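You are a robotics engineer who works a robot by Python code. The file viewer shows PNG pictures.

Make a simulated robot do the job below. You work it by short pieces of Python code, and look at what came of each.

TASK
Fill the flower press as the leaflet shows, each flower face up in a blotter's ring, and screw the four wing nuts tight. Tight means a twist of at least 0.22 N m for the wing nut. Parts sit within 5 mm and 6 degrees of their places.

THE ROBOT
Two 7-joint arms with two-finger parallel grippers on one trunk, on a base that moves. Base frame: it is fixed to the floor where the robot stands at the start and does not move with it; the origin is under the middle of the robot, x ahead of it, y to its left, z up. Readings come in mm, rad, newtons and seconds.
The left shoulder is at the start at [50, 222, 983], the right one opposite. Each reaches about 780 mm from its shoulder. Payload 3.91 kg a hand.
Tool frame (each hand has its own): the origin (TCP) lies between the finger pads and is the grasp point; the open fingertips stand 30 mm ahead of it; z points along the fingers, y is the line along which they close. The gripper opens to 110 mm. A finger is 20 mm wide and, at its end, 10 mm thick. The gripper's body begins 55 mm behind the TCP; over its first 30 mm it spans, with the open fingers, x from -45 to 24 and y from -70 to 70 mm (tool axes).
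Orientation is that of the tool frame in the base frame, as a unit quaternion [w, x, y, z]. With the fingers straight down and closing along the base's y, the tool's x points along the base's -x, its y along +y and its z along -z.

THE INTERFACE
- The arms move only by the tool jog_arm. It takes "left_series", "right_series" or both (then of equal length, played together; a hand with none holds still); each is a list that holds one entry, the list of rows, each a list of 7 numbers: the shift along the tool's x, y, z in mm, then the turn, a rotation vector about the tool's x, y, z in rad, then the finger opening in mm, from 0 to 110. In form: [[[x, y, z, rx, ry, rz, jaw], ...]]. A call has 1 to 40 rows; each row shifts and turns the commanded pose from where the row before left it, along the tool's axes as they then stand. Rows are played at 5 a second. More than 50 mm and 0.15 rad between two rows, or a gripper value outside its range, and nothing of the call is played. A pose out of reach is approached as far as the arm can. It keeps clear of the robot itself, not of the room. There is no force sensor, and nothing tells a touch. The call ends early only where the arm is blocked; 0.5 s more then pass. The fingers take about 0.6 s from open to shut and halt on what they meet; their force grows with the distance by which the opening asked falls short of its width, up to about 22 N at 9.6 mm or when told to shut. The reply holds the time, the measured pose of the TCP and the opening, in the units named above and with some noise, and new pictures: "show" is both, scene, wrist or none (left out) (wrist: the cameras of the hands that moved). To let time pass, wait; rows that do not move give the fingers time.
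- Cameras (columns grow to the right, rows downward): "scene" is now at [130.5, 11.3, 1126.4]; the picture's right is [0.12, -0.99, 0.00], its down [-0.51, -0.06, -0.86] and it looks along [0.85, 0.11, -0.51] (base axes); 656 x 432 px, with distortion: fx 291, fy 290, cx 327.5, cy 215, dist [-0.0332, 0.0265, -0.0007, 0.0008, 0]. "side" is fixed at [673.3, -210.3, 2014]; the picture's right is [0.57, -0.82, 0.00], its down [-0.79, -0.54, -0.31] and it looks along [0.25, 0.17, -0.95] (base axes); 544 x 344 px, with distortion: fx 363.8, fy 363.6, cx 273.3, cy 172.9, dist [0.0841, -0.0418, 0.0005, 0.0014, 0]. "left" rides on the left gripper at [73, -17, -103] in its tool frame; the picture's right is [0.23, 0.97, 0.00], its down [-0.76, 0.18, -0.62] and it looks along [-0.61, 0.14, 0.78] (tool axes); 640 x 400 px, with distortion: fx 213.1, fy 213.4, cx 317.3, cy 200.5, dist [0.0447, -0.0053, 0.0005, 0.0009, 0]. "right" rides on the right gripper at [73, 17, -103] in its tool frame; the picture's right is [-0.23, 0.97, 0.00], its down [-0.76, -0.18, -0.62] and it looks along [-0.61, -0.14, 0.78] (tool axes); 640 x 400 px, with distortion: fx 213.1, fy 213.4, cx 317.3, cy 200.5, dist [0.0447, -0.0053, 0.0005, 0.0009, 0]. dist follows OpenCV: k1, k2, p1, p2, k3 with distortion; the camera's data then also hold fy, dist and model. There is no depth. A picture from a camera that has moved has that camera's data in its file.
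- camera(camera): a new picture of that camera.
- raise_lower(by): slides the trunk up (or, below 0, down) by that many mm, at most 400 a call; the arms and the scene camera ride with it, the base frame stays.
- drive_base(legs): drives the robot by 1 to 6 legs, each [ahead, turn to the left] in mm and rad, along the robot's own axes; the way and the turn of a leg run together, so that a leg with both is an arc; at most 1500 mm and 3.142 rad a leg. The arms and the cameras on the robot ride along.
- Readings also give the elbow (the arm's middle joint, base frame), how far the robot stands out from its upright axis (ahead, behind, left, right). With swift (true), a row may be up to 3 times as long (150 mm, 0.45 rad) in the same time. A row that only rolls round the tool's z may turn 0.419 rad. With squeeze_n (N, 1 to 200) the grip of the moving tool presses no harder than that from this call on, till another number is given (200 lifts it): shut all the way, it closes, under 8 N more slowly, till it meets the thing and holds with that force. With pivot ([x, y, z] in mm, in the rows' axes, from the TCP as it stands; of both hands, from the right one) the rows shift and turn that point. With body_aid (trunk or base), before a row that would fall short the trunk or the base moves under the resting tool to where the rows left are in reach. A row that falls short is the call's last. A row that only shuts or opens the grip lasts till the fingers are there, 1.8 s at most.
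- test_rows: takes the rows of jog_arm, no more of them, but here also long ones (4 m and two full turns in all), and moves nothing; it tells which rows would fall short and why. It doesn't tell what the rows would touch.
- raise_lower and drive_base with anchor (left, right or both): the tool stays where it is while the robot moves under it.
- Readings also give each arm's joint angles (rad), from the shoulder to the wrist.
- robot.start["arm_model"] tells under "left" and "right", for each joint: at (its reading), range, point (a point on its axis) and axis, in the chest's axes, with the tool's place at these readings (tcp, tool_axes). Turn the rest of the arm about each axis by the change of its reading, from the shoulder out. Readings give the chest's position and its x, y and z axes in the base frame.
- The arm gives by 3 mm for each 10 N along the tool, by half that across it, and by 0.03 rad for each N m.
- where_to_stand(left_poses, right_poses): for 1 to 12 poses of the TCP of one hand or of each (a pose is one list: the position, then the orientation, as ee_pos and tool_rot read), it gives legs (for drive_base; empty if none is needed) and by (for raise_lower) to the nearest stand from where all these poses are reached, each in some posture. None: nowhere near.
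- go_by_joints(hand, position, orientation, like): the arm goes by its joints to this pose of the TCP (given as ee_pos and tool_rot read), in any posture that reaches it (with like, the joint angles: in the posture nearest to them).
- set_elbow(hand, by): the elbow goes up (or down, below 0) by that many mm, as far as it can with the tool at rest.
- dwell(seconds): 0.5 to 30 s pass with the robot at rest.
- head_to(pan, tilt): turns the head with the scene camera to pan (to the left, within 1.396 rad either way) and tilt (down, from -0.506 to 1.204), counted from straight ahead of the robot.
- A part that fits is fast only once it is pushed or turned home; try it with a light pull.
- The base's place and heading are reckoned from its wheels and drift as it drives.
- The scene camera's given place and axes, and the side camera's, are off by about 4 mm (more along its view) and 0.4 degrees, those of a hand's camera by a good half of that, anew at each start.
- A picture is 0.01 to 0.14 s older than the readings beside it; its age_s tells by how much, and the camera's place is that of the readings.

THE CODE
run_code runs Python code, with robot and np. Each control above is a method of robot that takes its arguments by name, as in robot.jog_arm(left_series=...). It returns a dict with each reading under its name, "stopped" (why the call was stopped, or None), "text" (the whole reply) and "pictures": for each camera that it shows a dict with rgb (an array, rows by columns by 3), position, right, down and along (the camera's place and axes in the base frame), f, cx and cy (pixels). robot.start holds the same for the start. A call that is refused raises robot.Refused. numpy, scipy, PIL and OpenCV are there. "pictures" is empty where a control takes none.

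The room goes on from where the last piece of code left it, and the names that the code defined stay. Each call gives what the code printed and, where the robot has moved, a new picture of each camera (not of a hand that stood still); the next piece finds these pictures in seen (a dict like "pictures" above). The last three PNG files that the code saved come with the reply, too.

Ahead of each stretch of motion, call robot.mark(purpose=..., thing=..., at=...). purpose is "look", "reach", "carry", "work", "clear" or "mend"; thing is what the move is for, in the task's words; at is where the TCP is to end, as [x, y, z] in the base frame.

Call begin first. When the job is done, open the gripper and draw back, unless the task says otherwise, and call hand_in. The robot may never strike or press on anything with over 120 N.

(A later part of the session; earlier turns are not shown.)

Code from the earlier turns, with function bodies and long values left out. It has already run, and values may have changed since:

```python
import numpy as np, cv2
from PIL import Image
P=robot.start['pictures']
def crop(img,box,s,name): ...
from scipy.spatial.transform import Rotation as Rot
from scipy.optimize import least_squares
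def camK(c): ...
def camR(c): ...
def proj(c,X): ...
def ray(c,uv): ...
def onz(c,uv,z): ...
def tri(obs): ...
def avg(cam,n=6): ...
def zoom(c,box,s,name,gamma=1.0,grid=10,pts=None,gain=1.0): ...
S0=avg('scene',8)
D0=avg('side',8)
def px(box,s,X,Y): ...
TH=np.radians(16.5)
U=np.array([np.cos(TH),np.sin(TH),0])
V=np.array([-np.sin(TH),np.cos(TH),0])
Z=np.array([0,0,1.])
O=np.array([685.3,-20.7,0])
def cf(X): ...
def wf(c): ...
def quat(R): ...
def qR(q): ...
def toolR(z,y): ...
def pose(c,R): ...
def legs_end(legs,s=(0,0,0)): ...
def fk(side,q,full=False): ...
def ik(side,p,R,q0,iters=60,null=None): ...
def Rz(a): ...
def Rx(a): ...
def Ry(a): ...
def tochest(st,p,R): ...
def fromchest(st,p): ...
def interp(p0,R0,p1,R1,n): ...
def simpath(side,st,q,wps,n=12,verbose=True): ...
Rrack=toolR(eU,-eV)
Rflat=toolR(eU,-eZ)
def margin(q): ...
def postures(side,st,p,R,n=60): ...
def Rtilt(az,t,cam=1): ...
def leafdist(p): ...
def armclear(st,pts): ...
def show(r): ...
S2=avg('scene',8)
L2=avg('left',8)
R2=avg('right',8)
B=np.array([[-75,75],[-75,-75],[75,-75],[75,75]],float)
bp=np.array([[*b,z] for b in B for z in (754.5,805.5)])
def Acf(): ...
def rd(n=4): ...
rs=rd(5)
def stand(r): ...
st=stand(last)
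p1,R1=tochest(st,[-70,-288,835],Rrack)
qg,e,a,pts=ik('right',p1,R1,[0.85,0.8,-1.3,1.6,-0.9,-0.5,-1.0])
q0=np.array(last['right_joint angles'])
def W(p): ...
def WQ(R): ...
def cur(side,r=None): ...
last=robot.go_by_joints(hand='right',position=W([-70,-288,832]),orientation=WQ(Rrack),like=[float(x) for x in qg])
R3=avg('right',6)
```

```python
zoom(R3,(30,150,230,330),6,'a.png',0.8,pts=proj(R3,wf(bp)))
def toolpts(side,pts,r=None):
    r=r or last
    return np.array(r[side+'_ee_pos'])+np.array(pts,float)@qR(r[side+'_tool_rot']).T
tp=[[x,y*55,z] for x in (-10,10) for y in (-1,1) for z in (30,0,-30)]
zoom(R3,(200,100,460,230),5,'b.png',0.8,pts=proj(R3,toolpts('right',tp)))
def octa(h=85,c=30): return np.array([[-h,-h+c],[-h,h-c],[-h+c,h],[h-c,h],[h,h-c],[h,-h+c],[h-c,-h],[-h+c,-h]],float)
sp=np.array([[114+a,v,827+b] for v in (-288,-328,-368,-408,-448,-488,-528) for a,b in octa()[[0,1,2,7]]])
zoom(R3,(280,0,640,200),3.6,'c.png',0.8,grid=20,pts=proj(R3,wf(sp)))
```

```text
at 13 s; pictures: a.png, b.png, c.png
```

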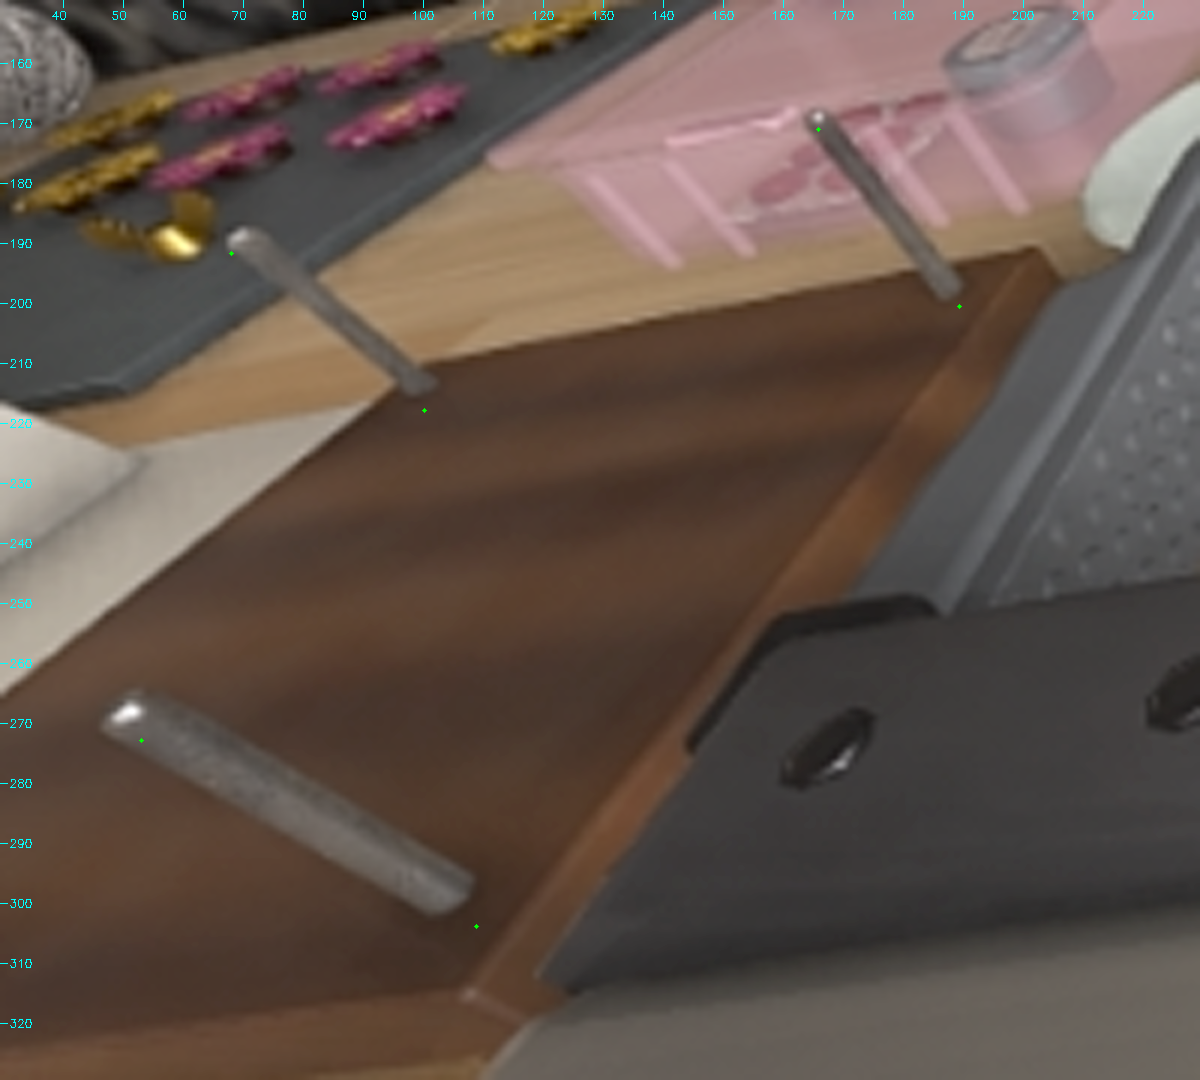

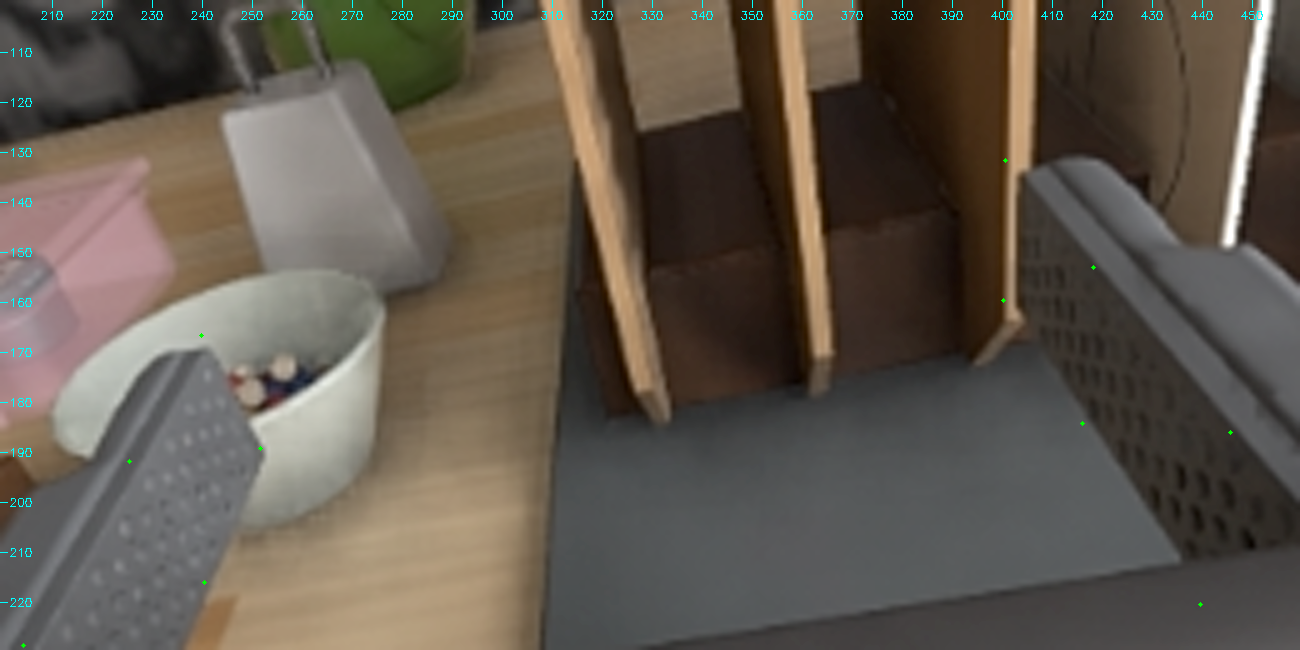

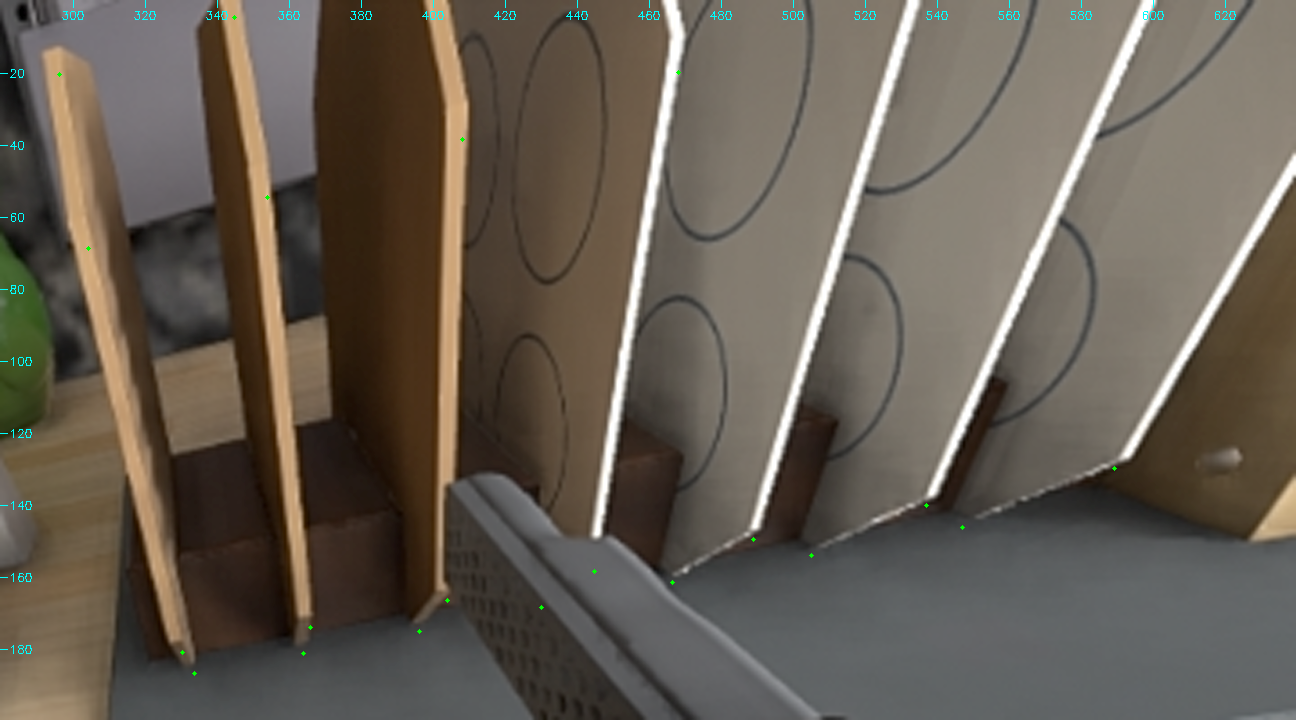

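```python
OBS=[]  # (camname, stand, camdict, key, uv, sigma)
def add(cn,sd,c,box,s,d,sig=0.5):
    for k,p in d.items(): OBS.append((cn,sd,c,k,px(box,s,*p),sig))
add('scene',0,S0,(310,180),8,dict(cFL=(238,652),cFR=(917,580),cBR=(675,248),cBL=(128,298),tFL=(290,449),tBL=(187,168),tBR=(667,130),bFL=(287,612),bBL=(184,310),bBR=(653,274),bFR=(847,553)))
add('side',0,D0,(185,210),10,dict(cFL=(97,625),cFR=(607,799),cBR=(780,268),tFL=(128,593),bFL=(161,600),tBL=(297,150),bBL=(325,176),tBR=(719,292),bBR=(726,308),bFR=(587,746),tFR=(563,744)))
add('scene',1,S2,(210,210),8,dict(cFL=(200,850),cFR=(900,605),cBR=(686,184),cBL=(97,346),tFL=(209,657),tFR=(826,456),tBR=(643,97),tBL=(120,237),bFL=(253,779),bFR=(832,585),bBR=(659,225),bBL=(157,360)))
add('right',1,R2,(365,55),7,dict(cFR=(62,473),cBR=(259,882),cBL=(800,632),bFL=(641,190),tFL=(742,224),bFR=(121,493),tFR=(163,553),bBR=(281,836),tBR=(327,912),bBL=(737,623),tBL=(833,689)))
add('left',1,L2,(170,85),8,dict(bFL=(694,180),tFL=(652,238),bFR=(185,237),tFR=(95,294),tBL=(799,724),cFR=(112,192),cFL=(742,115)))
add('right',1,R3,(30,150),6,dict(tFR=(124,712),bFR=(445,893),tBR=(818,119),bBR=(947,289),tBL=(243,239),bBL=(418,383),cFR=(470,993),cBR=(1034,247)),0.7)
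# sheet corners: 0 lower front,1 upper front,2 top near,3 top far,4 upper far,7 bottom near
add('right',1,R3,(280,0),3.6,{'s00':(178,645),'s07':(188,663),'s02':(65,52),'s21':(457,103),'s20':(441,595),'s27':(418,622),'s31':(678,35),'s40':(757,530),'s47':(672,575),'s50':(934,495),'s57':(812,548),'s60':(1126,459),'s10':(303,620),'s17':(300,645)},1.0)
add('scene',1,S2,(325,110),7,{'s02':(365,397),'s01':(400,505),'s00':(368,776),'s12':(472,372),'s11':(506,483),'s10':(464,748),'s22':(573,345),'s21':(606,458),'s20':(558,720),'s23':(397,219),'s32':(670,325),'s31':(704,436),'s30':(647,695),'s33':(490,198),'s42':(765,302),'s41':(798,412),'s40':(733,671),'s43':(575,182),'s52':(856,282),'s51':(889,392),'s50':(816,648),'s53':(662,166),'s62':(942,263),'s61':(977,366),'s60':(898,622),'s63':(745,150)},0.7)
add('side',0,D0,(295,195),8,{'s33':(609,338),'s31':(505,722),'s34':(607,279),'s30':(442,722),'s43':(716,375),'s41':(612,757),'s44':(710,314),'s40':(540,757),'s53':(824,410),'s51':(722,797),'s54':(820,345),'s50':(640,795),'s63':(933,442),'s61':(830,835),'s64':(922,378),'s60':(738,828),'s03':(296,238),'s13':(399,272),'s23':(504,305)},0.7)
SG={'FL':(-1,1),'FR':(-1,-1),'BR':(1,-1),'BL':(1,1)}
PAR=dict(scene=(np.zeros(6),[4,4,6,.007,.007,.007]),side=(np.zeros(6),[4,4,6,.007,.007,.007]),left=(np.zeros(6),[2.3,2.3,3,.004,.004,.004]),right=(np.zeros(6),[2.3,2.3,3,.004,.004,.004]),
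 st0=(np.array([685.3,-20.7,TH]),[50,50,.1]),st1=(np.array([685.3,-20.7,TH]),[50,50,.1]),
 press=(np.array([75,90,754.5,805.5]),[3,3,10,10]),sheet=(np.array([114,827,85,30.]),[20,20,10,10]),sv=(np.array([-288,-328,-368,-408,-448,-488,-528.]),[10]*7),sl=(np.zeros(7),[0.015]*7),syaw=(np.zeros(1),[0.01]))
def corr(c,d):
    R=camR(c); c2=dict(c); c2['position']=c['position']+R.T@d[:3]; R2_=cv2.Rodrigues(np.array(d[3:],float))[0].T@R
    c2['right'],c2['down'],c2['along']=R2_; return c2
def tocf(c,s):
    A=Rz(s[2]); c2=dict(c); c2['position']=A.T@(c['position']-[s[0],s[1],0])
    for k in ['right','down','along']: c2[k]=A.T@c[k]
    return c2
def modelpt(k,p):
    if k[0] in 'tbc' and k[1:] in SG:
        g=SG[k[1:]]; s,h,z0,z1=p['press']
        return np.array([g[0]*(h if k[0]=='c' else s),g[1]*(h if k[0]=='c' else s),z1 if k[0]=='t' else z0])
    if k[0]=='s':
        i,j=int(k[1]),int(k[2]); u,z,h,c=p['sheet']; a,b=octa(h,c)[j]
        return np.array([u+a,p['sv'][i]+b*p['sl'][i]+a*p['syaw'][0],z+b])
    return p[k]
def ba(verbose=True):
    keys=list(PAR); x0=np.concatenate([PAR[k][0] for k in keys]); sg=np.concatenate([PAR[k][1] for k in keys]); idx=np.cumsum([0]+[len(PAR[k][0]) for k in keys])
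    un=lambda x:{k:x[idx[i]:idx[i+1]] for i,k in enumerate(keys)}
    groups={}
    for o in OBS: groups.setdefault(id(o[2]),[]).append(o)
    def res(y):
        p=un(x0+y*sg); out=[]
        for g in groups.values():
            cn,sd,c=g[0][:3]; cc=corr(c,p[cn])
            if sd!='tool': cc=tocf(cc,p['st%s'%sd])
            e=(proj(cc,[modelpt(o[3],p) for o in g])-[o[4] for o in g])/np.array([o[5] for o in g])[:,None]
            out.append(e.ravel())
        return np.r_[np.concatenate(out),y]
    s=least_squares(res,np.zeros(len(x0)),loss='soft_l1',f_scale=1.5)
    p=un(x0+s.x*sg); cov=np.linalg.inv(s.jac.T@s.jac); sd=un(np.sqrt(np.diag(cov))*sg)
    if verbose:
        for k in keys: print(k,np.round(p[k],4).tolist(),'+-',np.round(sd[k],3).tolist())
        r=res(s.x);i=0
        for g in groups.values():
            e=r[i:i+2*len(g)].reshape(-1,2);i+=2*len(g); print(g[0][0],g[0][1],'rms',np.sqrt((e**2).mean()).round(2),[(o[3],a.round(1).tolist()) for o,a in zip(g,e) if abs(a).max()>2.2])
    return p
FIT=ba()
```

```text
scene [1.8618, 0.84, 1.0402, 0.0063, -0.0014, 0.0052] +- [2.166, 2.086, 2.44, 0.003, 0.003, 0.002]
side [-0.2451, -1.1654, -0.4183, 0.0011, -0.0015, 0.0049] +- [3.471, 3.573, 3.877, 0.003, 0.003, 0.005]
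left [0.5411, 3.5066, -0.0853, -0.0036, 0.0001, -0.003] +- [1.779, 2.365, 2.364, 0.004, 0.003, 0.004]
right [-0.1437, 1.2471, -0.4117, 0.0028, -0.0031, -0.0041] +- [1.124, 1.07, 2.021, 0.003, 0.002, 0.002]
st0 [685.1243, -18.0193, 0.2799] +- [2.404, 0.846, 0.004]
st1 [685.1973, -21.5621, 0.2799] +- [1.747, 0.966, 0.003]
press [74.0194, 88.4053, 759.3443, 808.4403] +- [0.257, 0.362, 1.803, 1.707]
sheet [116.4826, 831.5478, 84.5483, 28.3745] +- [1.203, 1.641, 0.439, 0.438]
sv [-285.5426, -324.5659, -364.6657, -404.9006, -444.9291, -485.1123, -525.084] +- [1.17, 1.261, 1.301, 1.524, 1.57, 1.721, 1.871]
sl [-0.0079, -0.002, -0.0012, 0.0015, -0.0014, -0.0045, 0.0033] +- [0.008, 0.008, 0.007, 0.01, 0.008, 0.008, 0.009]
syaw [0.0009] +- [0.005]
scene 0 rms 0.55 []
side 0 rms 0.54 [('cBR', [-0.0, 2.6])]
scene 1 rms 0.45 []
right 1 rms 0.66 []
left 1 rms 0.93 [('cFL', [-2.5, 0.7])]
right 1 rms 0.97 [('cFR', [-3.0, -0.8])]
at 13 s; pictures: none, as the robot has not moved
```

```python
from scipy.spatial.transform import Slerp
def setframe(s):
    global O,TH,U,V
    O=np.array([s[0],s[1],0.]);TH=float(s[2]);U=np.array([np.cos(TH),np.sin(TH),0]);V=np.array([-np.sin(TH),np.cos(TH),0])
setframe(FIT['st1'])
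def CC(name,c): return tocf(corr(c,FIT[name]),FIT['st0'] if name=='side' else [O[0],O[1],TH])
JAW={'left':110.,'right':110.}
def WP(p,R,jaw=None,v=40,blend=0,w=0.13): return dict(p=np.array(p,float),R=R,jaw=jaw,v=v,blend=blend,w=w)
def plan(p0,R0,j0,wps,acc=0.45):
    Ps=[p0]+[w['p'] for w in wps]; Rs=[R0]+[w['R'] for w in wps]; J=[j0]
    for w in wps: J.append(J[-1] if w['jaw'] is None else w['jaw'])
    n=len(wps); sl=Slerp(np.arange(n+1),Rot.from_matrix(Rs)); Ps=np.array(Ps)
    s=np.linspace(0,n,n*100+1)
    P_=np.stack([np.interp(s,np.arange(n+1),Ps[:,k]) for k in range(3)],1); R_=sl(s).as_matrix(); J_=np.interp(s,np.arange(n+1),J)
    for i in range(1,n):
        b=wps[i-1]['blend']
        if b>0:
            la=max(np.linalg.norm(Ps[i]-Ps[i-1]),1e-6);lb=max(np.linalg.norm(Ps[i+1]-Ps[i]),1e-6)
            ia=i*100-int(min(0.5,b/la)*100); ib=i*100+int(min(0.5,b/lb)*100)
            if ib-ia>2:
                t=np.linspace(0,1,ib-ia+1)[:,None]
                P_[ia:ib+1]=(1-t)**2*P_[ia]+2*t*(1-t)*Ps[i]+t**2*P_[ib]
                ra=Rot.from_matrix(Rs[i].T@R_[ia]).as_rotvec(); rb=Rot.from_matrix(Rs[i].T@R_[ib]).as_rotvec()
                R_[ia:ib+1]=Rs[i]@Rot.from_rotvec((1-t)**2*ra+t**2*rb).as_matrix()
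    seg=np.minimum((s[:-1]+1e-9).astype(int),n-1); vl=np.array([wps[k]['v'] for k in seg]); wl=np.array([wps[k]['w'] for k in seg])
    dp=np.linalg.norm(np.diff(P_,axis=0),axis=1); da=Rot.from_matrix(np.einsum('nji,njk->nik',R_[:-1],R_[1:])).magnitude()
    ds=np.maximum.reduce([dp/40,da/0.13,np.abs(np.diff(J_))/40,np.full(len(dp),1e-6)])
    dtmin=np.maximum.reduce([dp/vl,da/wl,np.abs(np.diff(J_))/30,np.full(len(dp),1e-6)])
    vm=np.r_[0.08,np.minimum(ds/dtmin,np.r_[(ds/dtmin)[1:],0.05])]
    for i in range(1,n):
        if wps[i-1]['blend']==0: vm[i*100]=min(vm[i*100],0.15)
    for i in range(len(ds)): vm[i+1]=min(vm[i+1],np.sqrt(vm[i]**2+2*acc*ds[i]))
    for i in range(len(ds)-1,-1,-1): vm[i]=min(vm[i],np.sqrt(vm[i+1]**2+2*acc*ds[i]))
    T=np.r_[0,np.cumsum(ds/((vm[:-1]+vm[1:])/2))]; N=max(1,int(np.ceil(T[-1]-1e-6)))
    ss=np.interp(np.arange(1,N+1)/N*T[-1],T,s); s2=Slerp(s,Rot.from_matrix(R_))
    return [(np.array([np.interp(x,s,P_[:,k]) for k in range(3)]),s2(min(x,n)).as_matrix(),float(np.interp(x,s,J_))) for x in ss]
def torows(p0,R0,seq):
    rows=[]
    for p,R,j in seq:
        rows.append([float(x) for x in np.r_[R0.T@(p-p0),Rot.from_matrix(R0.T@R).as_rotvec(),np.clip(j,0,110)]]); p0,R0=p,R
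    return rows
def brief(side):
    p,R=cur(side); print(side,'t',last['time_s'],'stop',last['stopped'],'p',p.round(1),'z',R[:,2].round(3),'y',R[:,1].round(3),'open',last[side+'_opening'],'q',np.round(last[side+'_joint angles'],2),'elb',cf(last[side+'_elbow']).round())
def play(side,seq,test=False,p0R0=None,**kw):
    global last
    p0,R0=p0R0 or cur(side); rows=torows(p0,R0,seq)
    if test: print(len(rows),robot.test_rows(**{side+'_series':[rows[:40]]})['text']); return
    for i in range(0,len(rows),40):
        last=robot.jog_arm(**{side+'_series':[rows[i:i+40]]},**kw)
        if last['stopped']: break
    JAW[side]=rows[-1][6]; brief(side); return last
def move(side,wps,test=False,extra=0,**kw):
    p0,R0=cur(side); seq=plan(p0,R0,JAW[side],wps); seq+= [seq[-1]]*extra
    return play(side,seq,test,**kw)
def grip(side,jaw,n=1,**kw):
    global last
    last=robot.jog_arm(**{side+'_series':[[[0,0,0,0,0,0,float(jaw)]]*n]},**kw); JAW[side]=float(jaw); brief(side)
print(cur('right')[0])
robot.mark(purpose='reach',thing='first card',at=W([17,-285.5,831.5]))
move('right',[WP([-15,-285.5,831.5],Rrack,24,v=20,blend=10),WP([17,-285.5,831.5],Rrack,24,v=12)])
R4=avg('right',6)
tp=[[x,y*12,z] for x in (-10,10) for y in (-1,1) for z in (30,15,0)]
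zoom(R4,(260,60,400,240),6,'a.png',0.8,pts=proj(corr(R4,FIT['right']),toolpts('right',tp)))
```

```text
[ -67.65 -288.89  833.4 ]
right t 15.0 stop None p [  18.1 -284.2  830.5] z [ 1.   -0.01  0.  ] y [-0.01 -1.    0.01] open 23.5 q [ 0.82  0.52 -1.23  1.11 -1.52 -0.4  -0.57] elb [-438. -326.  936.]
at 15 s; pictures: scene, right, side, a.png
```

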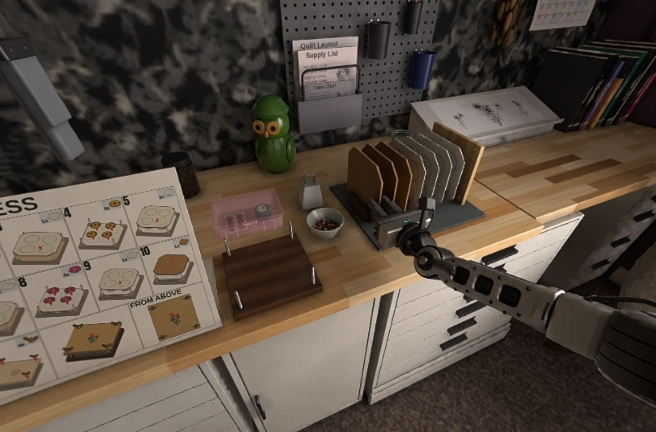

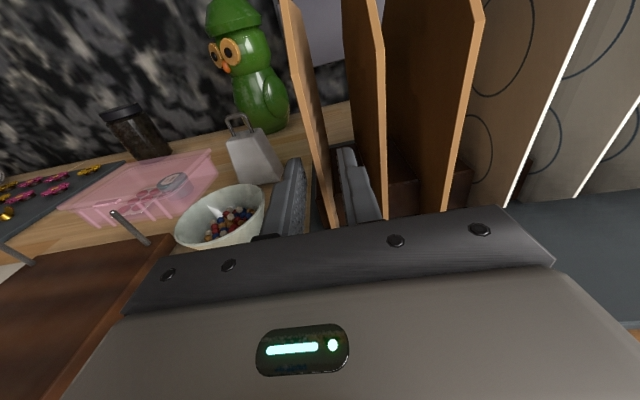

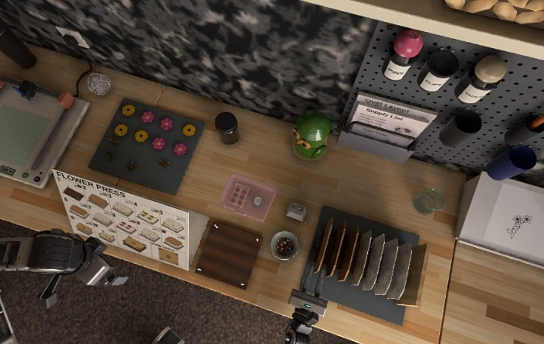

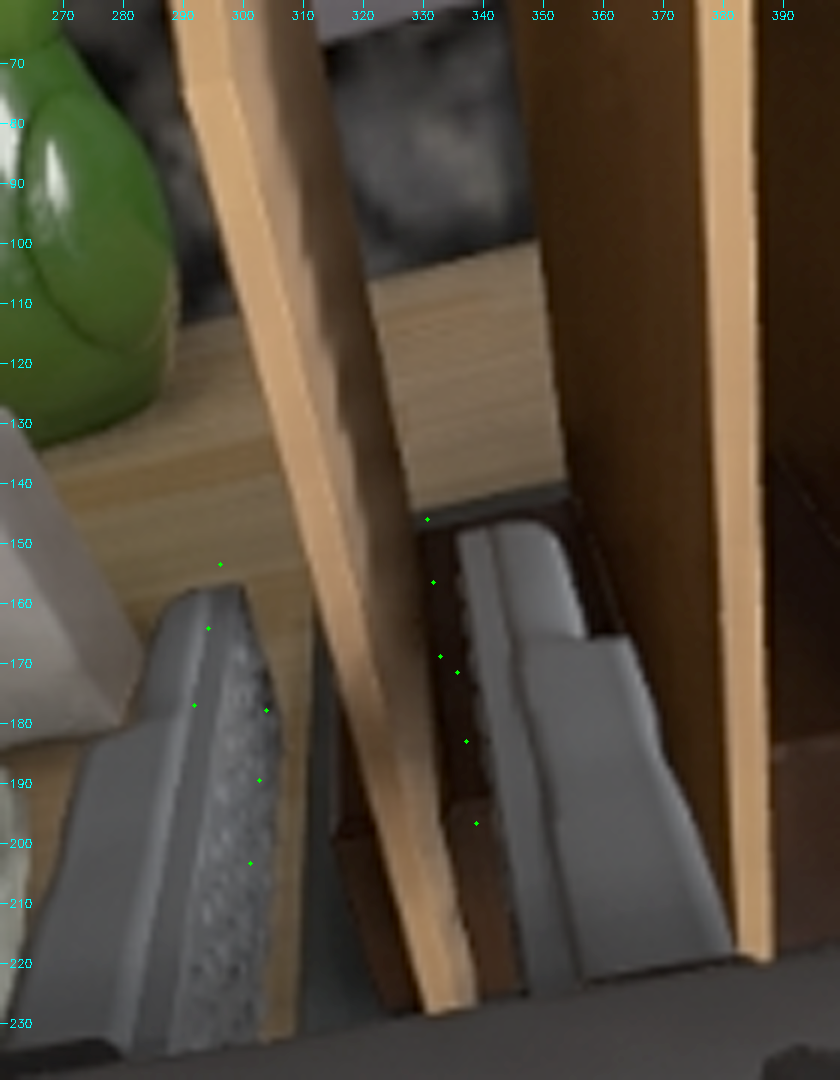

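```python
MT={}
for s in ['left','right']:
    Rt=qR(robot.start[s+'_tool_rot']); c=P[s]
    print(s,Rt.T@(c['position']-robot.start[s+'_ee_pos']),(camR(c)@Rt).round(4).tolist())
cs=[robot.camera(camera='right')['pictures']['right'] for i in range(5)]
for c in cs: print(c['position'],c['along'].round(4).tolist())
print(last['right_ee_pos'],last['right_tool_rot'])
Rt=qR(last['right_tool_rot']); print(Rt.T@(R4['position']-last['right_ee_pos']),(camR(R4)@Rt).round(4).tolist())
for k in (R2,):
    pass
```

```text
left [  72.74  -18.15 -103.9 ] [[0.2259, 0.9742, 0.0008], [-0.7621, 0.1772, -0.6228], [-0.6068, 0.14, 0.7824]]
right [  74.86   17.65 -103.1 ] [[-0.2302, 0.9731, -0.0008], [-0.7615, -0.1807, -0.6225], [-0.6059, -0.1427, 0.7826]]
[ 686.4 -334.6  901.7] [0.7155, 0.3455, -0.6071]
[ 686.4 -334.6  901.7] [0.7155, 0.3455, -0.6071]
[ 686.4 -334.6  901.7] [0.7155, 0.3455, -0.6071]
[ 686.4 -334.6  901.7] [0.7155, 0.3455, -0.6071]
[ 686.4 -334.6  901.7] [0.7155, 0.3455, -0.6071]
[781.1, -289.7, 830.5] [-0.095, 0.7, 0.099, 0.701]
[  71.16   17.89 -103.29] [[-0.2271, 0.9739, 0.0002], [-0.7617, -0.1775, -0.6231], [-0.6068, -0.1416, 0.7821]]
at 15 s; pictures: none, as the robot has not moved
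```

```python
def mount(side):
    g=1 if side=='right' else -1
    return np.array([73.04,17.03*g,-103.]),np.array([[-0.2271*g,0.9739,0],[-0.7618,-0.1776*g,-0.623],[-0.6067,-0.1415*g,0.7822]])
def toolcam(side,c):
    p,R=mount(side); c2=dict(c); c2['position']=p; c2['right'],c2['down'],c2['along']=R; return c2
_mp=modelpt
def modelpt(k,p):
    if isinstance(k,tuple):
        w,zt,gap=p['fing']; return np.array([k[1]*w,k[2]*(k[3]/2+gap),zt])
    return _mp(k,p)
PAR['fing']=(np.array([10,30,0.]),[1.0,0.5,0.5])
add('right','tool',toolcam('right',R3),(200,100),5,{('f',1,-1,110):(205,350),('f',-1,-1,110):(263,455),('f',1,1,110):(1026,176)},0.6)
add('right','tool',toolcam('right',R4),(260,60),6,{('f',1,-1,23.8):(243,585),('f',1,1,23.8):(458,530)},0.5)
add('right',1,R4,(260,60),6,{'s10':(752,958)},1.0)
def ba(verbose=True):
    groups={}
    for o in OBS: groups.setdefault(id(o[2]),[]).append(o)
    PP=dict(PAR)
    for i,g in enumerate(groups.values()):
        if g[0][1]!='tool' and g[0][0]!='side': PP['_v%d'%i]=(np.zeros(6),[.6,.6,.6,.0015,.0015,.0015])
    keys=list(PP); x0=np.concatenate([PP[k][0] for k in keys]); sg=np.concatenate([PP[k][1] for k in keys]); idx=np.cumsum([0]+[len(PP[k][0]) for k in keys])
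    un=lambda x:{k:x[idx[i]:idx[i+1]] for i,k in enumerate(keys)}
    def res(y):
        p=un(x0+y*sg); out=[]
        for i,g in enumerate(groups.values()):
            cn,sd,c=g[0][:3]; cc=corr(c,p[cn]+p.get('_v%d'%i,0))
            if sd!='tool': cc=tocf(cc,p['st%s'%sd])
            e=(proj(cc,[modelpt(o[3],p) for o in g])-[o[4] for o in g])/np.array([o[5] for o in g])[:,None]
            out.append(e.ravel())
        return np.r_[np.concatenate(out),y]
    s=least_squares(res,np.zeros(len(x0)),loss='soft_l1',f_scale=2)
    p=un(x0+s.x*sg); cov=np.linalg.inv(s.jac.T@s.jac); sd=un(np.sqrt(np.diag(cov))*sg)
    if verbose:
        for k in keys:
            if k[0]!='_': print(k,np.round(p[k],4).tolist(),'+-',np.round(sd[k],3).tolist())
        r=res(s.x);i=0
        for g in groups.values():
            e=r[i:i+2*len(g)].reshape(-1,2);i+=2*len(g); print(g[0][0],g[0][1],'rms',np.sqrt((e**2).mean()).round(2),[(o[3],a.round(1).tolist()) for o,a in zip(g,e) if abs(a).max()>2.2],end='; ')
        print()
    return p
FIT=ba(); setframe(FIT['st1']); print(cur('right')[0])
def campose(side,c):
    p,Rm=mount(side); Rt=camR(c).T@Rm; U_,_,Vt=np.linalg.svd(Rt); Rt=U_@Vt
    return cf(c['position']-Rt@p),Acf().T@Rt
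print(campose('right',R4))
```

```text
scene [1.5997, 0.5318, 2.7764, 0.0066, -0.0019, 0.0044] +- [2.162, 2.085, 2.024, 0.003, 0.003, 0.003]
side [-0.5028, -1.5401, 1.2933, 0.0015, -0.0019, 0.0036] +- [3.483, 3.568, 3.727, 0.003, 0.003, 0.004]
left [0.3896, 3.4848, 0.5577, -0.0041, 0.0002, -0.0033] +- [1.807, 2.183, 2.226, 0.004, 0.003, 0.003]
right [-2.2503, 1.1675, 1.0053, 0.0025, -0.0005, -0.0031] +- [0.386, 0.594, 0.975, 0.002, 0.002, 0.002]
st0 [685.8736, -17.2977, 0.2805] +- [2.348, 1.752, 0.004]
st1 [686.155, -21.3932, 0.2803] +- [1.104, 1.057, 0.003]
press [73.9389, 88.2948, 759.6059, 808.5477] +- [0.25, 0.343, 1.149, 1.041]
sheet [116.6222, 831.6456, 84.4279, 28.3356] +- [1.156, 0.997, 0.428, 0.422]
sv [-284.6882, -323.9857, -363.7028, -404.1065, -444.1468, -484.3195, -524.4226] +- [1.071, 1.159, 1.218, 1.454, 1.494, 1.641, 1.798]
sl [-0.0091, -0.0027, -0.0014, 0.0022, -0.0018, -0.0046, 0.0055] +- [0.007, 0.008, 0.007, 0.01, 0.008, 0.008, 0.009]
syaw [0.0005] +- [0.005]
fing [9.5433, 29.4536, 0.6699] +- [0.283, 0.55, 0.269]
scene 0 rms 0.56 []; side 0 rms 0.55 [('cBR', [0.0, 2.6])]; scene 1 rms 0.45 []; right 1 rms 0.75 []; left 1 rms 0.93 [('cFL', [-2.5, 0.8])]; right 1 rms 0.97 [('bFR', [2.3, 1.6]), ('cFR', [-2.5, -0.5])]; right tool rms 0.84 []; right tool rms 1.22 []; right 1 rms 2.11 [('s10', [-0.2, 3.0])]; 
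[  17.02 -284.1   830.5 ]
(array([  16.71, -284.95,  828.62]), array([[-0.  , -0.  ,  1.  ],
       [ 0.01, -1.  , -0.  ],
       [ 1.  ,  0.01,  0.  ]]))
at 15 s; pictures: none, as the robot has not moved
```

```python
CMD={'right':(np.array([16.6,-284.8,830.0]),Rot.from_matrix([cur('right')[1],campose('right',R4)[1]]).mean().as_matrix())}
def play(side,seq,test=False,gain=0.25,**kw):
    global last
    p0,R0=CMD[side]; rows=torows(p0,R0,seq)
    if test: print(len(rows),robot.test_rows(**{side+'_series':[rows[:40]]})['text']); return
    for i in range(0,len(rows),40):
        last=robot.jog_arm(**{side+'_series':[rows[i:i+40]]},**kw)
        if last['stopped']: break
    JAW[side]=rows[-1][6]; p,R=cur(side); pc,Rc=seq[-1][:2]; e=p-pc; er=Rot.from_matrix(R@Rc.T).as_rotvec()
    if last['stopped'] or np.linalg.norm(e)>8: CMD[side]=(p,R); print('!!! CMD reset')
    else: CMD[side]=(pc+gain*e,Rot.from_rotvec(gain*er).as_matrix()@Rc)
    brief(side); print('   rows',len(rows),'err',e.round(1),(er*1000).round(1),'mrad','chest z',last['chest position'][2]); return last
def move(side,wps,test=False,extra=0,**kw):
    p0,R0=CMD[side]; seq=plan(p0,R0,JAW[side],wps); seq+= [seq[-1]]*extra
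    return play(side,seq,test,**kw)
def Rfl(beta,yaw=0,roll=0): return Rz(yaw)@Ry(beta)@Rx(roll)@Rflat   # beta: fingers pitched down
grip('right',0)
robot.mark(purpose='carry',thing='first card to the press',at=W([-99,1.5,775]))
wps=[WP([12,-284.8,895],Rrack,v=25,blend=15),WP([-30,-235,905],Rx(0.15)@Rrack,blend=30),WP([-90,-30,880],Rx(1.45)@Rrack,blend=30),WP([-99,1.5,832],Rfl(0.03),v=25)]
move('right',wps,test=True)
move('right',wps)
R5=avg('right',6);S5=avg('scene',6);L5=avg('left',4);D5=avg('side',6)
```

```text
right t 16.1 stop None p [  16.5 -284.   830.4] z [ 1. -0. -0.] y [-0. -1.  0.] open 2.9 q [ 0.83  0.53 -1.24  1.11 -1.52 -0.4  -0.56] elb [-438. -321.  935.]
18 every row is in reach
right t 20.3 stop None p [-99.    2.7 832.6] z [ 1.    0.   -0.03] y [-0.03  0.01 -1.  ] open 2.9 q [ 0.27  0.15 -1.08  1.67 -1.11 -0.75 -0.17] elb [-504. -185.  829.]
   rows 18 err [0.  1.2 0.6] [ 6.2 -0.6  0.6] mrad chest z 1111.4
at 20 s; pictures: scene, right, side
```

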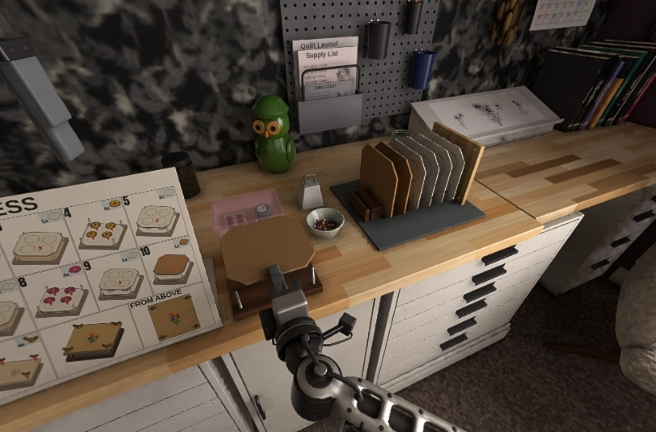

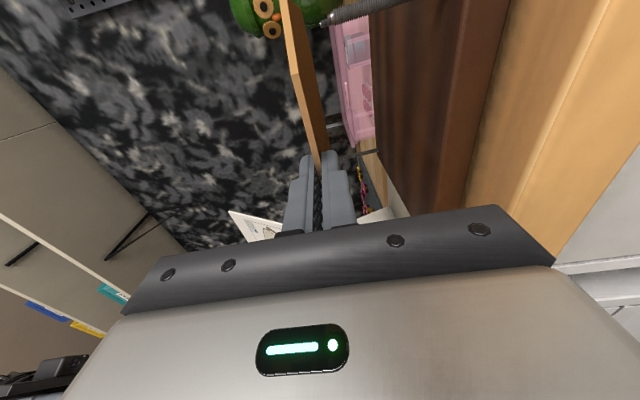

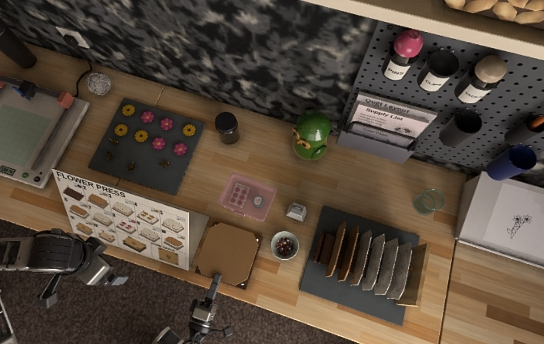

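```python
def overlay(c,box,s,name,polys,gamma=0.7,grid=10,pts=None,gain=1.0):
    im=zoom(c,box,s,name,gamma,grid,pts=None if pts is None else proj(c,pts),gain=gain)
    for poly in polys:
        poly=np.array(poly,float); pp=np.concatenate([np.linspace(poly[i],poly[(i+1)%len(poly)],12,endpoint=False) for i in range(len(poly))]) if len(poly)<20 else poly
        pp=pp[((pp-c['position'])@np.array(c['along']))>15]
        if len(pp)==0: continue
        for q in (proj(c,pp)-box[:2]+0.5)*s-0.5:
            if abs(q).max()<1e4: cv2.circle(im,(int(round(q[0])),int(round(q[1]))),1,(0,255,0),-1)
    Image.fromarray(im).save(name); return im
OC=octa(84.5,28.4)
def inhand(p,R,off=(1.6,100.0),y=0,shape=None): 
    sh=OC if shape is None else shape
    return p+np.array([[off[0]+a,y,off[1]+b] for a,b in sh])@R.T
BOLT=np.array([[-74,74],[-74,-74],[74,-74],[74,74.]]);ZB,ZT=759.6,808.5
bp=np.array([[*b,z] for b in BOLT for z in (ZB,ZT)])
p,R=CMD['right']
overlay(CC('scene',S5),(205,200,335,330),8,'a.png',[inhand(p,R,y=-2)],pts=bp)
overlay(CC('side',D5),(185,210,275,300),10,'b.png',[inhand(p,R,y=-2)],pts=bp)
overlay(CC('right',R5),(260,0,520,240),4,'c.png',[inhand(p,R,y=2),[[88.3*a,88.3*b,ZB] for a,b in SG.values()]],pts=bp)
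```

```text
at 20 s; pictures: a.png, b.png, c.png
```

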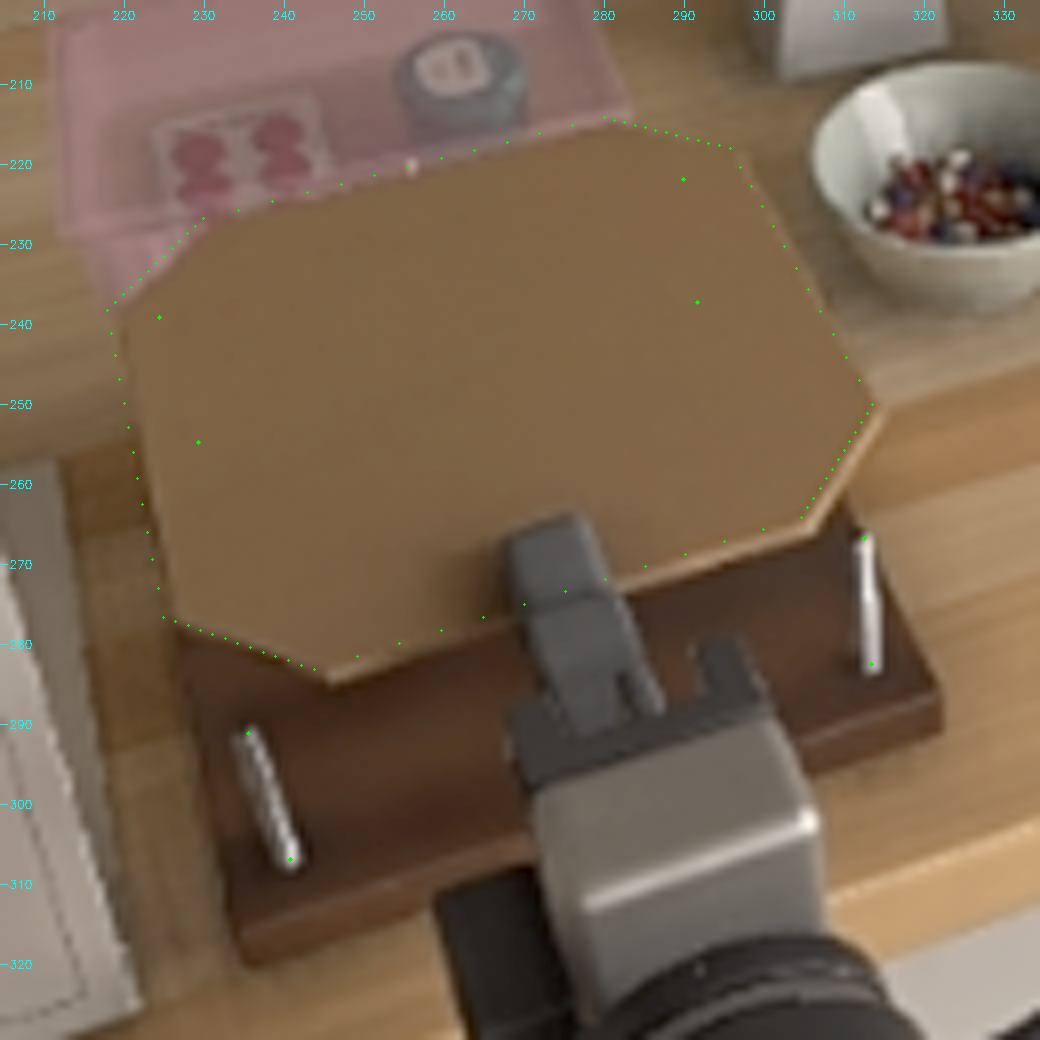

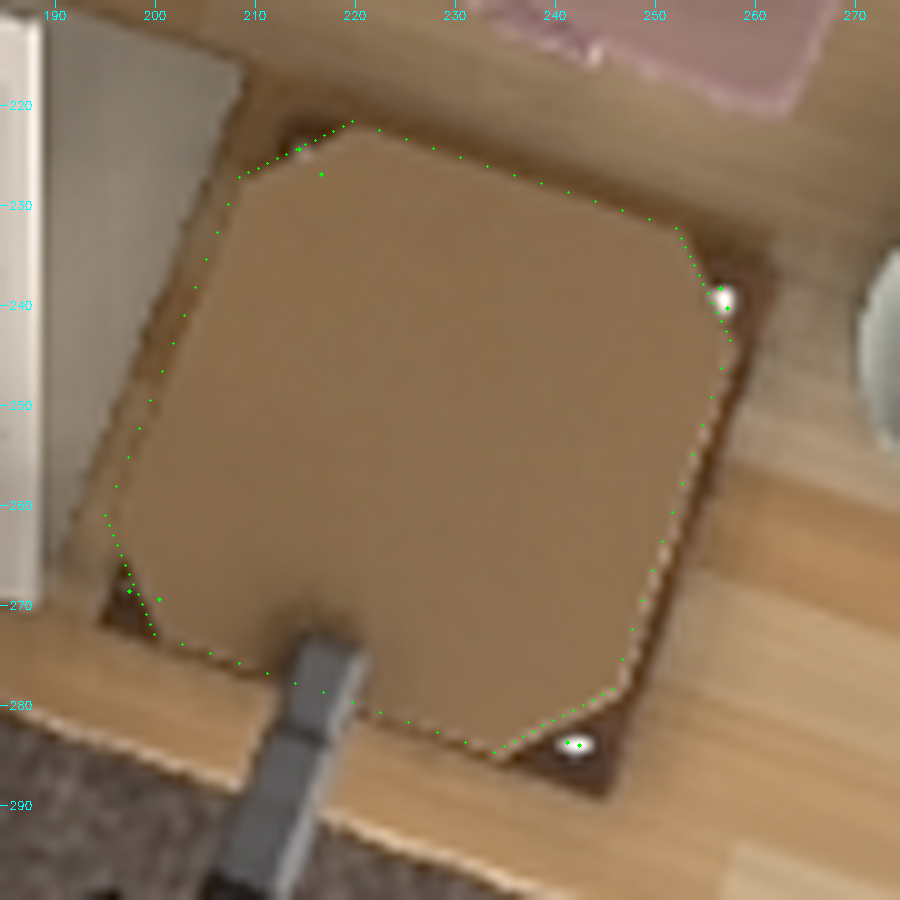

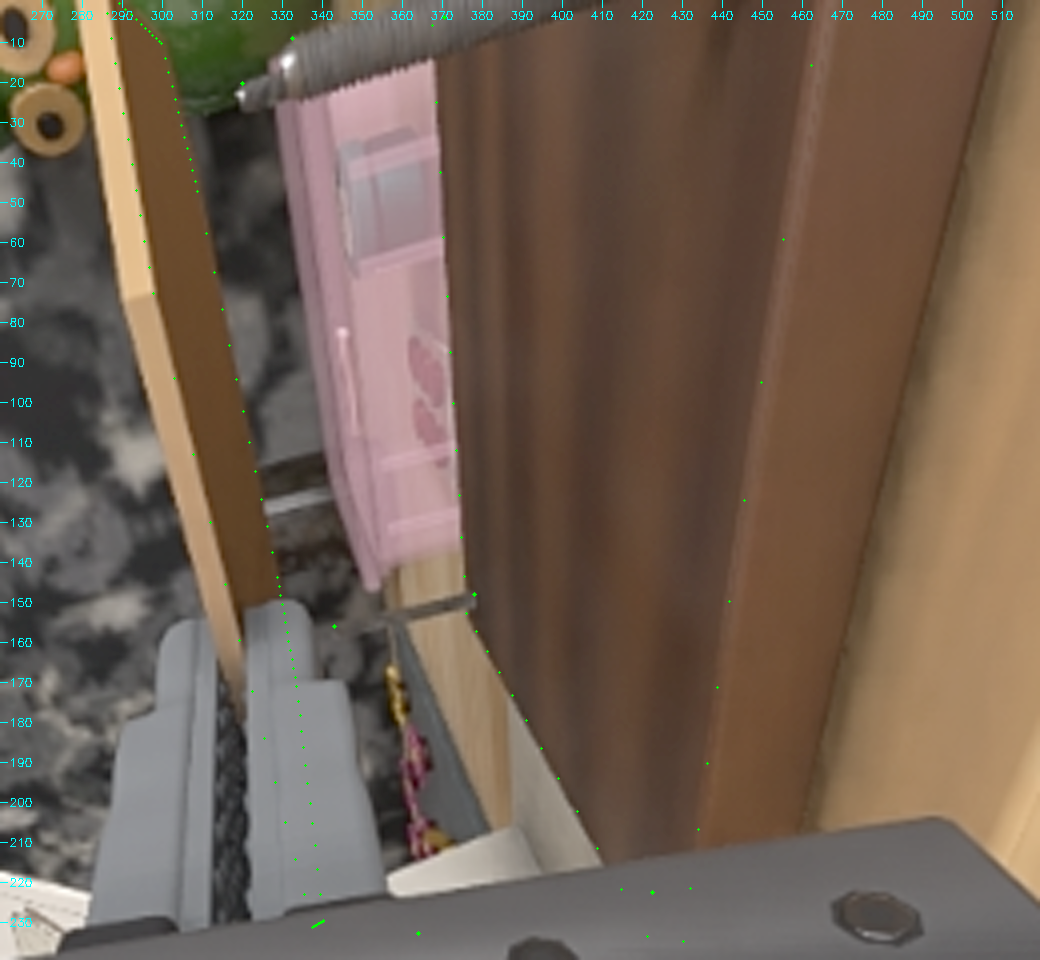

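```python
from scipy.ndimage import map_coordinates
def samp(img,uv): return np.stack([map_coordinates(img[...,k].astype(float),[uv[...,1],uv[...,0]],order=1,mode='nearest') for k in range(3)],-1)
def pnp(c,X,uv,sp=3,sr=0.006):
    s=least_squares(lambda y:np.r_[((proj(corr(c,y*np.r_[[sp]*3,[sr]*3]),X)-uv)/0.5).ravel(),y],np.zeros(6),loss='soft_l1',f_scale=2)
    return corr(c,s.x*np.r_[[sp]*3,[sr]*3])
def regcam(name,c):
    g=[o for o in OBS if o[2] is c and isinstance(o[3],str) and o[3][0] in 'tbc']
    return pnp(CC(name,c),[modelpt(o[3],FIT) for o in g],np.array([o[4] for o in g]))
CS=regcam('scene',S2); CD=regcam('side',D0)
def withimg(c,c2): d=dict(c); d['rgb']=c2['rgb']; return d
def findedges(c,poly,rng_=2.5,edges=None,n=10,skip=None,thr=10):
    out=[]; pp=proj(c,poly); cen=pp.mean(0)
    for i in (edges if edges is not None else range(len(poly))):
        a,b=poly[i],poly[(i+1)%len(poly)]; L=np.linalg.norm(b-a); m=max(3,int(n*L/110))
        for t in np.linspace(0.15,0.85,m):
            X=a+(b-a)*t
            if skip is not None and skip(X): continue
            q=proj(c,[X,X+(b-a)*0.01]); d=q[1]-q[0]; d/=np.linalg.norm(d); nn=np.array([d[1],-d[0]])
            if nn@(q[0]-cen)<0: nn=-nn
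            s=np.arange(-rng_,rng_+.01,0.1); pr=np.mean([samp(c['rgb'],q[0]+s[:,None]*nn+k*d) for k in (-1,0,1)],0)
            dist=np.linalg.norm(pr-pr[:4].mean(0),axis=1)
            if dist.max()<thr: continue
            k0=np.argmax(dist>max(thr,0.3*dist.max())); pk=dist[k0:k0+12].max(); k=np.argmax(dist>pk/2)
            out.append((i,t,q[0]+s[k]*nn,nn))
    return out
def fitpoly(cams,f,x0,sg,edges=None,skip=None,iters=(3,2),thr=10):
    x=np.array(x0,float); sg=np.array(sg,float)
    for rg in iters:
        E=[findedges(c,f(x),rg,None if edges is None else edges[i],skip=skip,thr=thr) for i,c in enumerate(cams)]
        def res(y):
            poly=f(x0+y*sg); o=[]
            for c,e in zip(cams,E):
                X=[poly[i]+(poly[(i+1)%len(poly)]-poly[i])*t for i,t,_,_ in e]
                o.append(np.sum((proj(c,X)-[k[2] for k in e])*[k[3] for k in e],1)/0.3)
            return np.r_[np.concatenate(o),y]
        s=least_squares(res,(x-x0)/sg,loss='cauchy'); x=x0+s.x*sg
    return x,np.median(np.abs(s.fun))*0.3
def fit_inhand(cams,p,R,t=4,off=(1.6,100.),shape=None):
    sh=OC if shape is None else shape
    def f(x):
        c=p+R@[off[0],-t/2,off[1]]; P_=inhand(p,R,off,-t/2,sh*(1+x[3]/84.5))-c
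        return c+P_@Rz(x[2]).T+[x[0],x[1],x[4]]
    sk=lambda X: abs(X[1]-p[1])<28 and X[0]<p[0]+40
    for nm,cs in list(zip('scene side left'.split(),[[c] for c in cams]))+[('all',cams)]:
        x,m=fitpoly(cs,f,np.zeros(5),[5,5,.05,1.0,0.5],skip=sk); print(nm,'du,dv',x[:2],'yaw deg',np.degrees(x[2]).round(2),'size',x[3].round(2),'dz',x[4].round(2),'med px',round(m,2),'centre',f(x).mean(0))
    return x,f(x)
x,poly=fit_inhand([withimg(CS,S5),withimg(CD,D5)],*CMD['right'])
print(CMD['right'][0],campose('right',R5)[0])
```

```text
scene du,dv [-1.65 -1.95] yaw deg -0.74 size -0.64 dz -0.04 med px 0.13 centre [ -0.63  -1.74 831.12]
side du,dv [-0.67 -3.21] yaw deg 0.09 size 0.3 dz 0.0 med px 0.1 centre [  0.35  -3.   831.16]
all du,dv [-0.55 -2.81] yaw deg -0.3 size 0.31 dz -1.58 med px 0.15 centre [  0.47  -2.6  829.59]
[-98.99   1.79 832.15] [-99.34   2.31 831.81]
at 20 s; pictures: none, as the robot has not moved
```

```python
robot.mark(purpose='carry',thing='first card onto the base',at=W([-97.6,4.2,ZB+24]))
move('right',[WP([-97.6,4.2,826],Rfl(0.06),v=10,blend=3),WP([-97.6,4.2,ZB+24],Rfl(0.117),v=12)])
R6=avg('right',6);S6=avg('scene',6)
p,R=CMD['right']
overlay(withimg(CS,S6),(205,200,335,330),8,'a.png',[inhand(p,R,(4.0,99.1),y=-2)],pts=bp)
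overlay(CC('right',R6),(260,0,460,240),4.5,'c.png',[inhand(p,R,(4.0,99.1),y=2),[[88.3*a,88.3*b,ZB] for a,b in SG.values()]],pts=bp)
```

```text
right t 21.6 stop None p [-97.6   4.5 784.8] z [ 0.99 -0.   -0.12] y [-0.12  0.01 -0.99] open 2.9 q [ 0.25  0.12 -1.08  1.55 -1.12 -0.72 -0.13] elb [-508. -180.  825.]
   rows 5 err [-0.   0.3  1.2] [ 4.6  1.6 -1. ] mrad chest z 1111.4
at 22 s; pictures: scene, right, side, a.png, c.png
```

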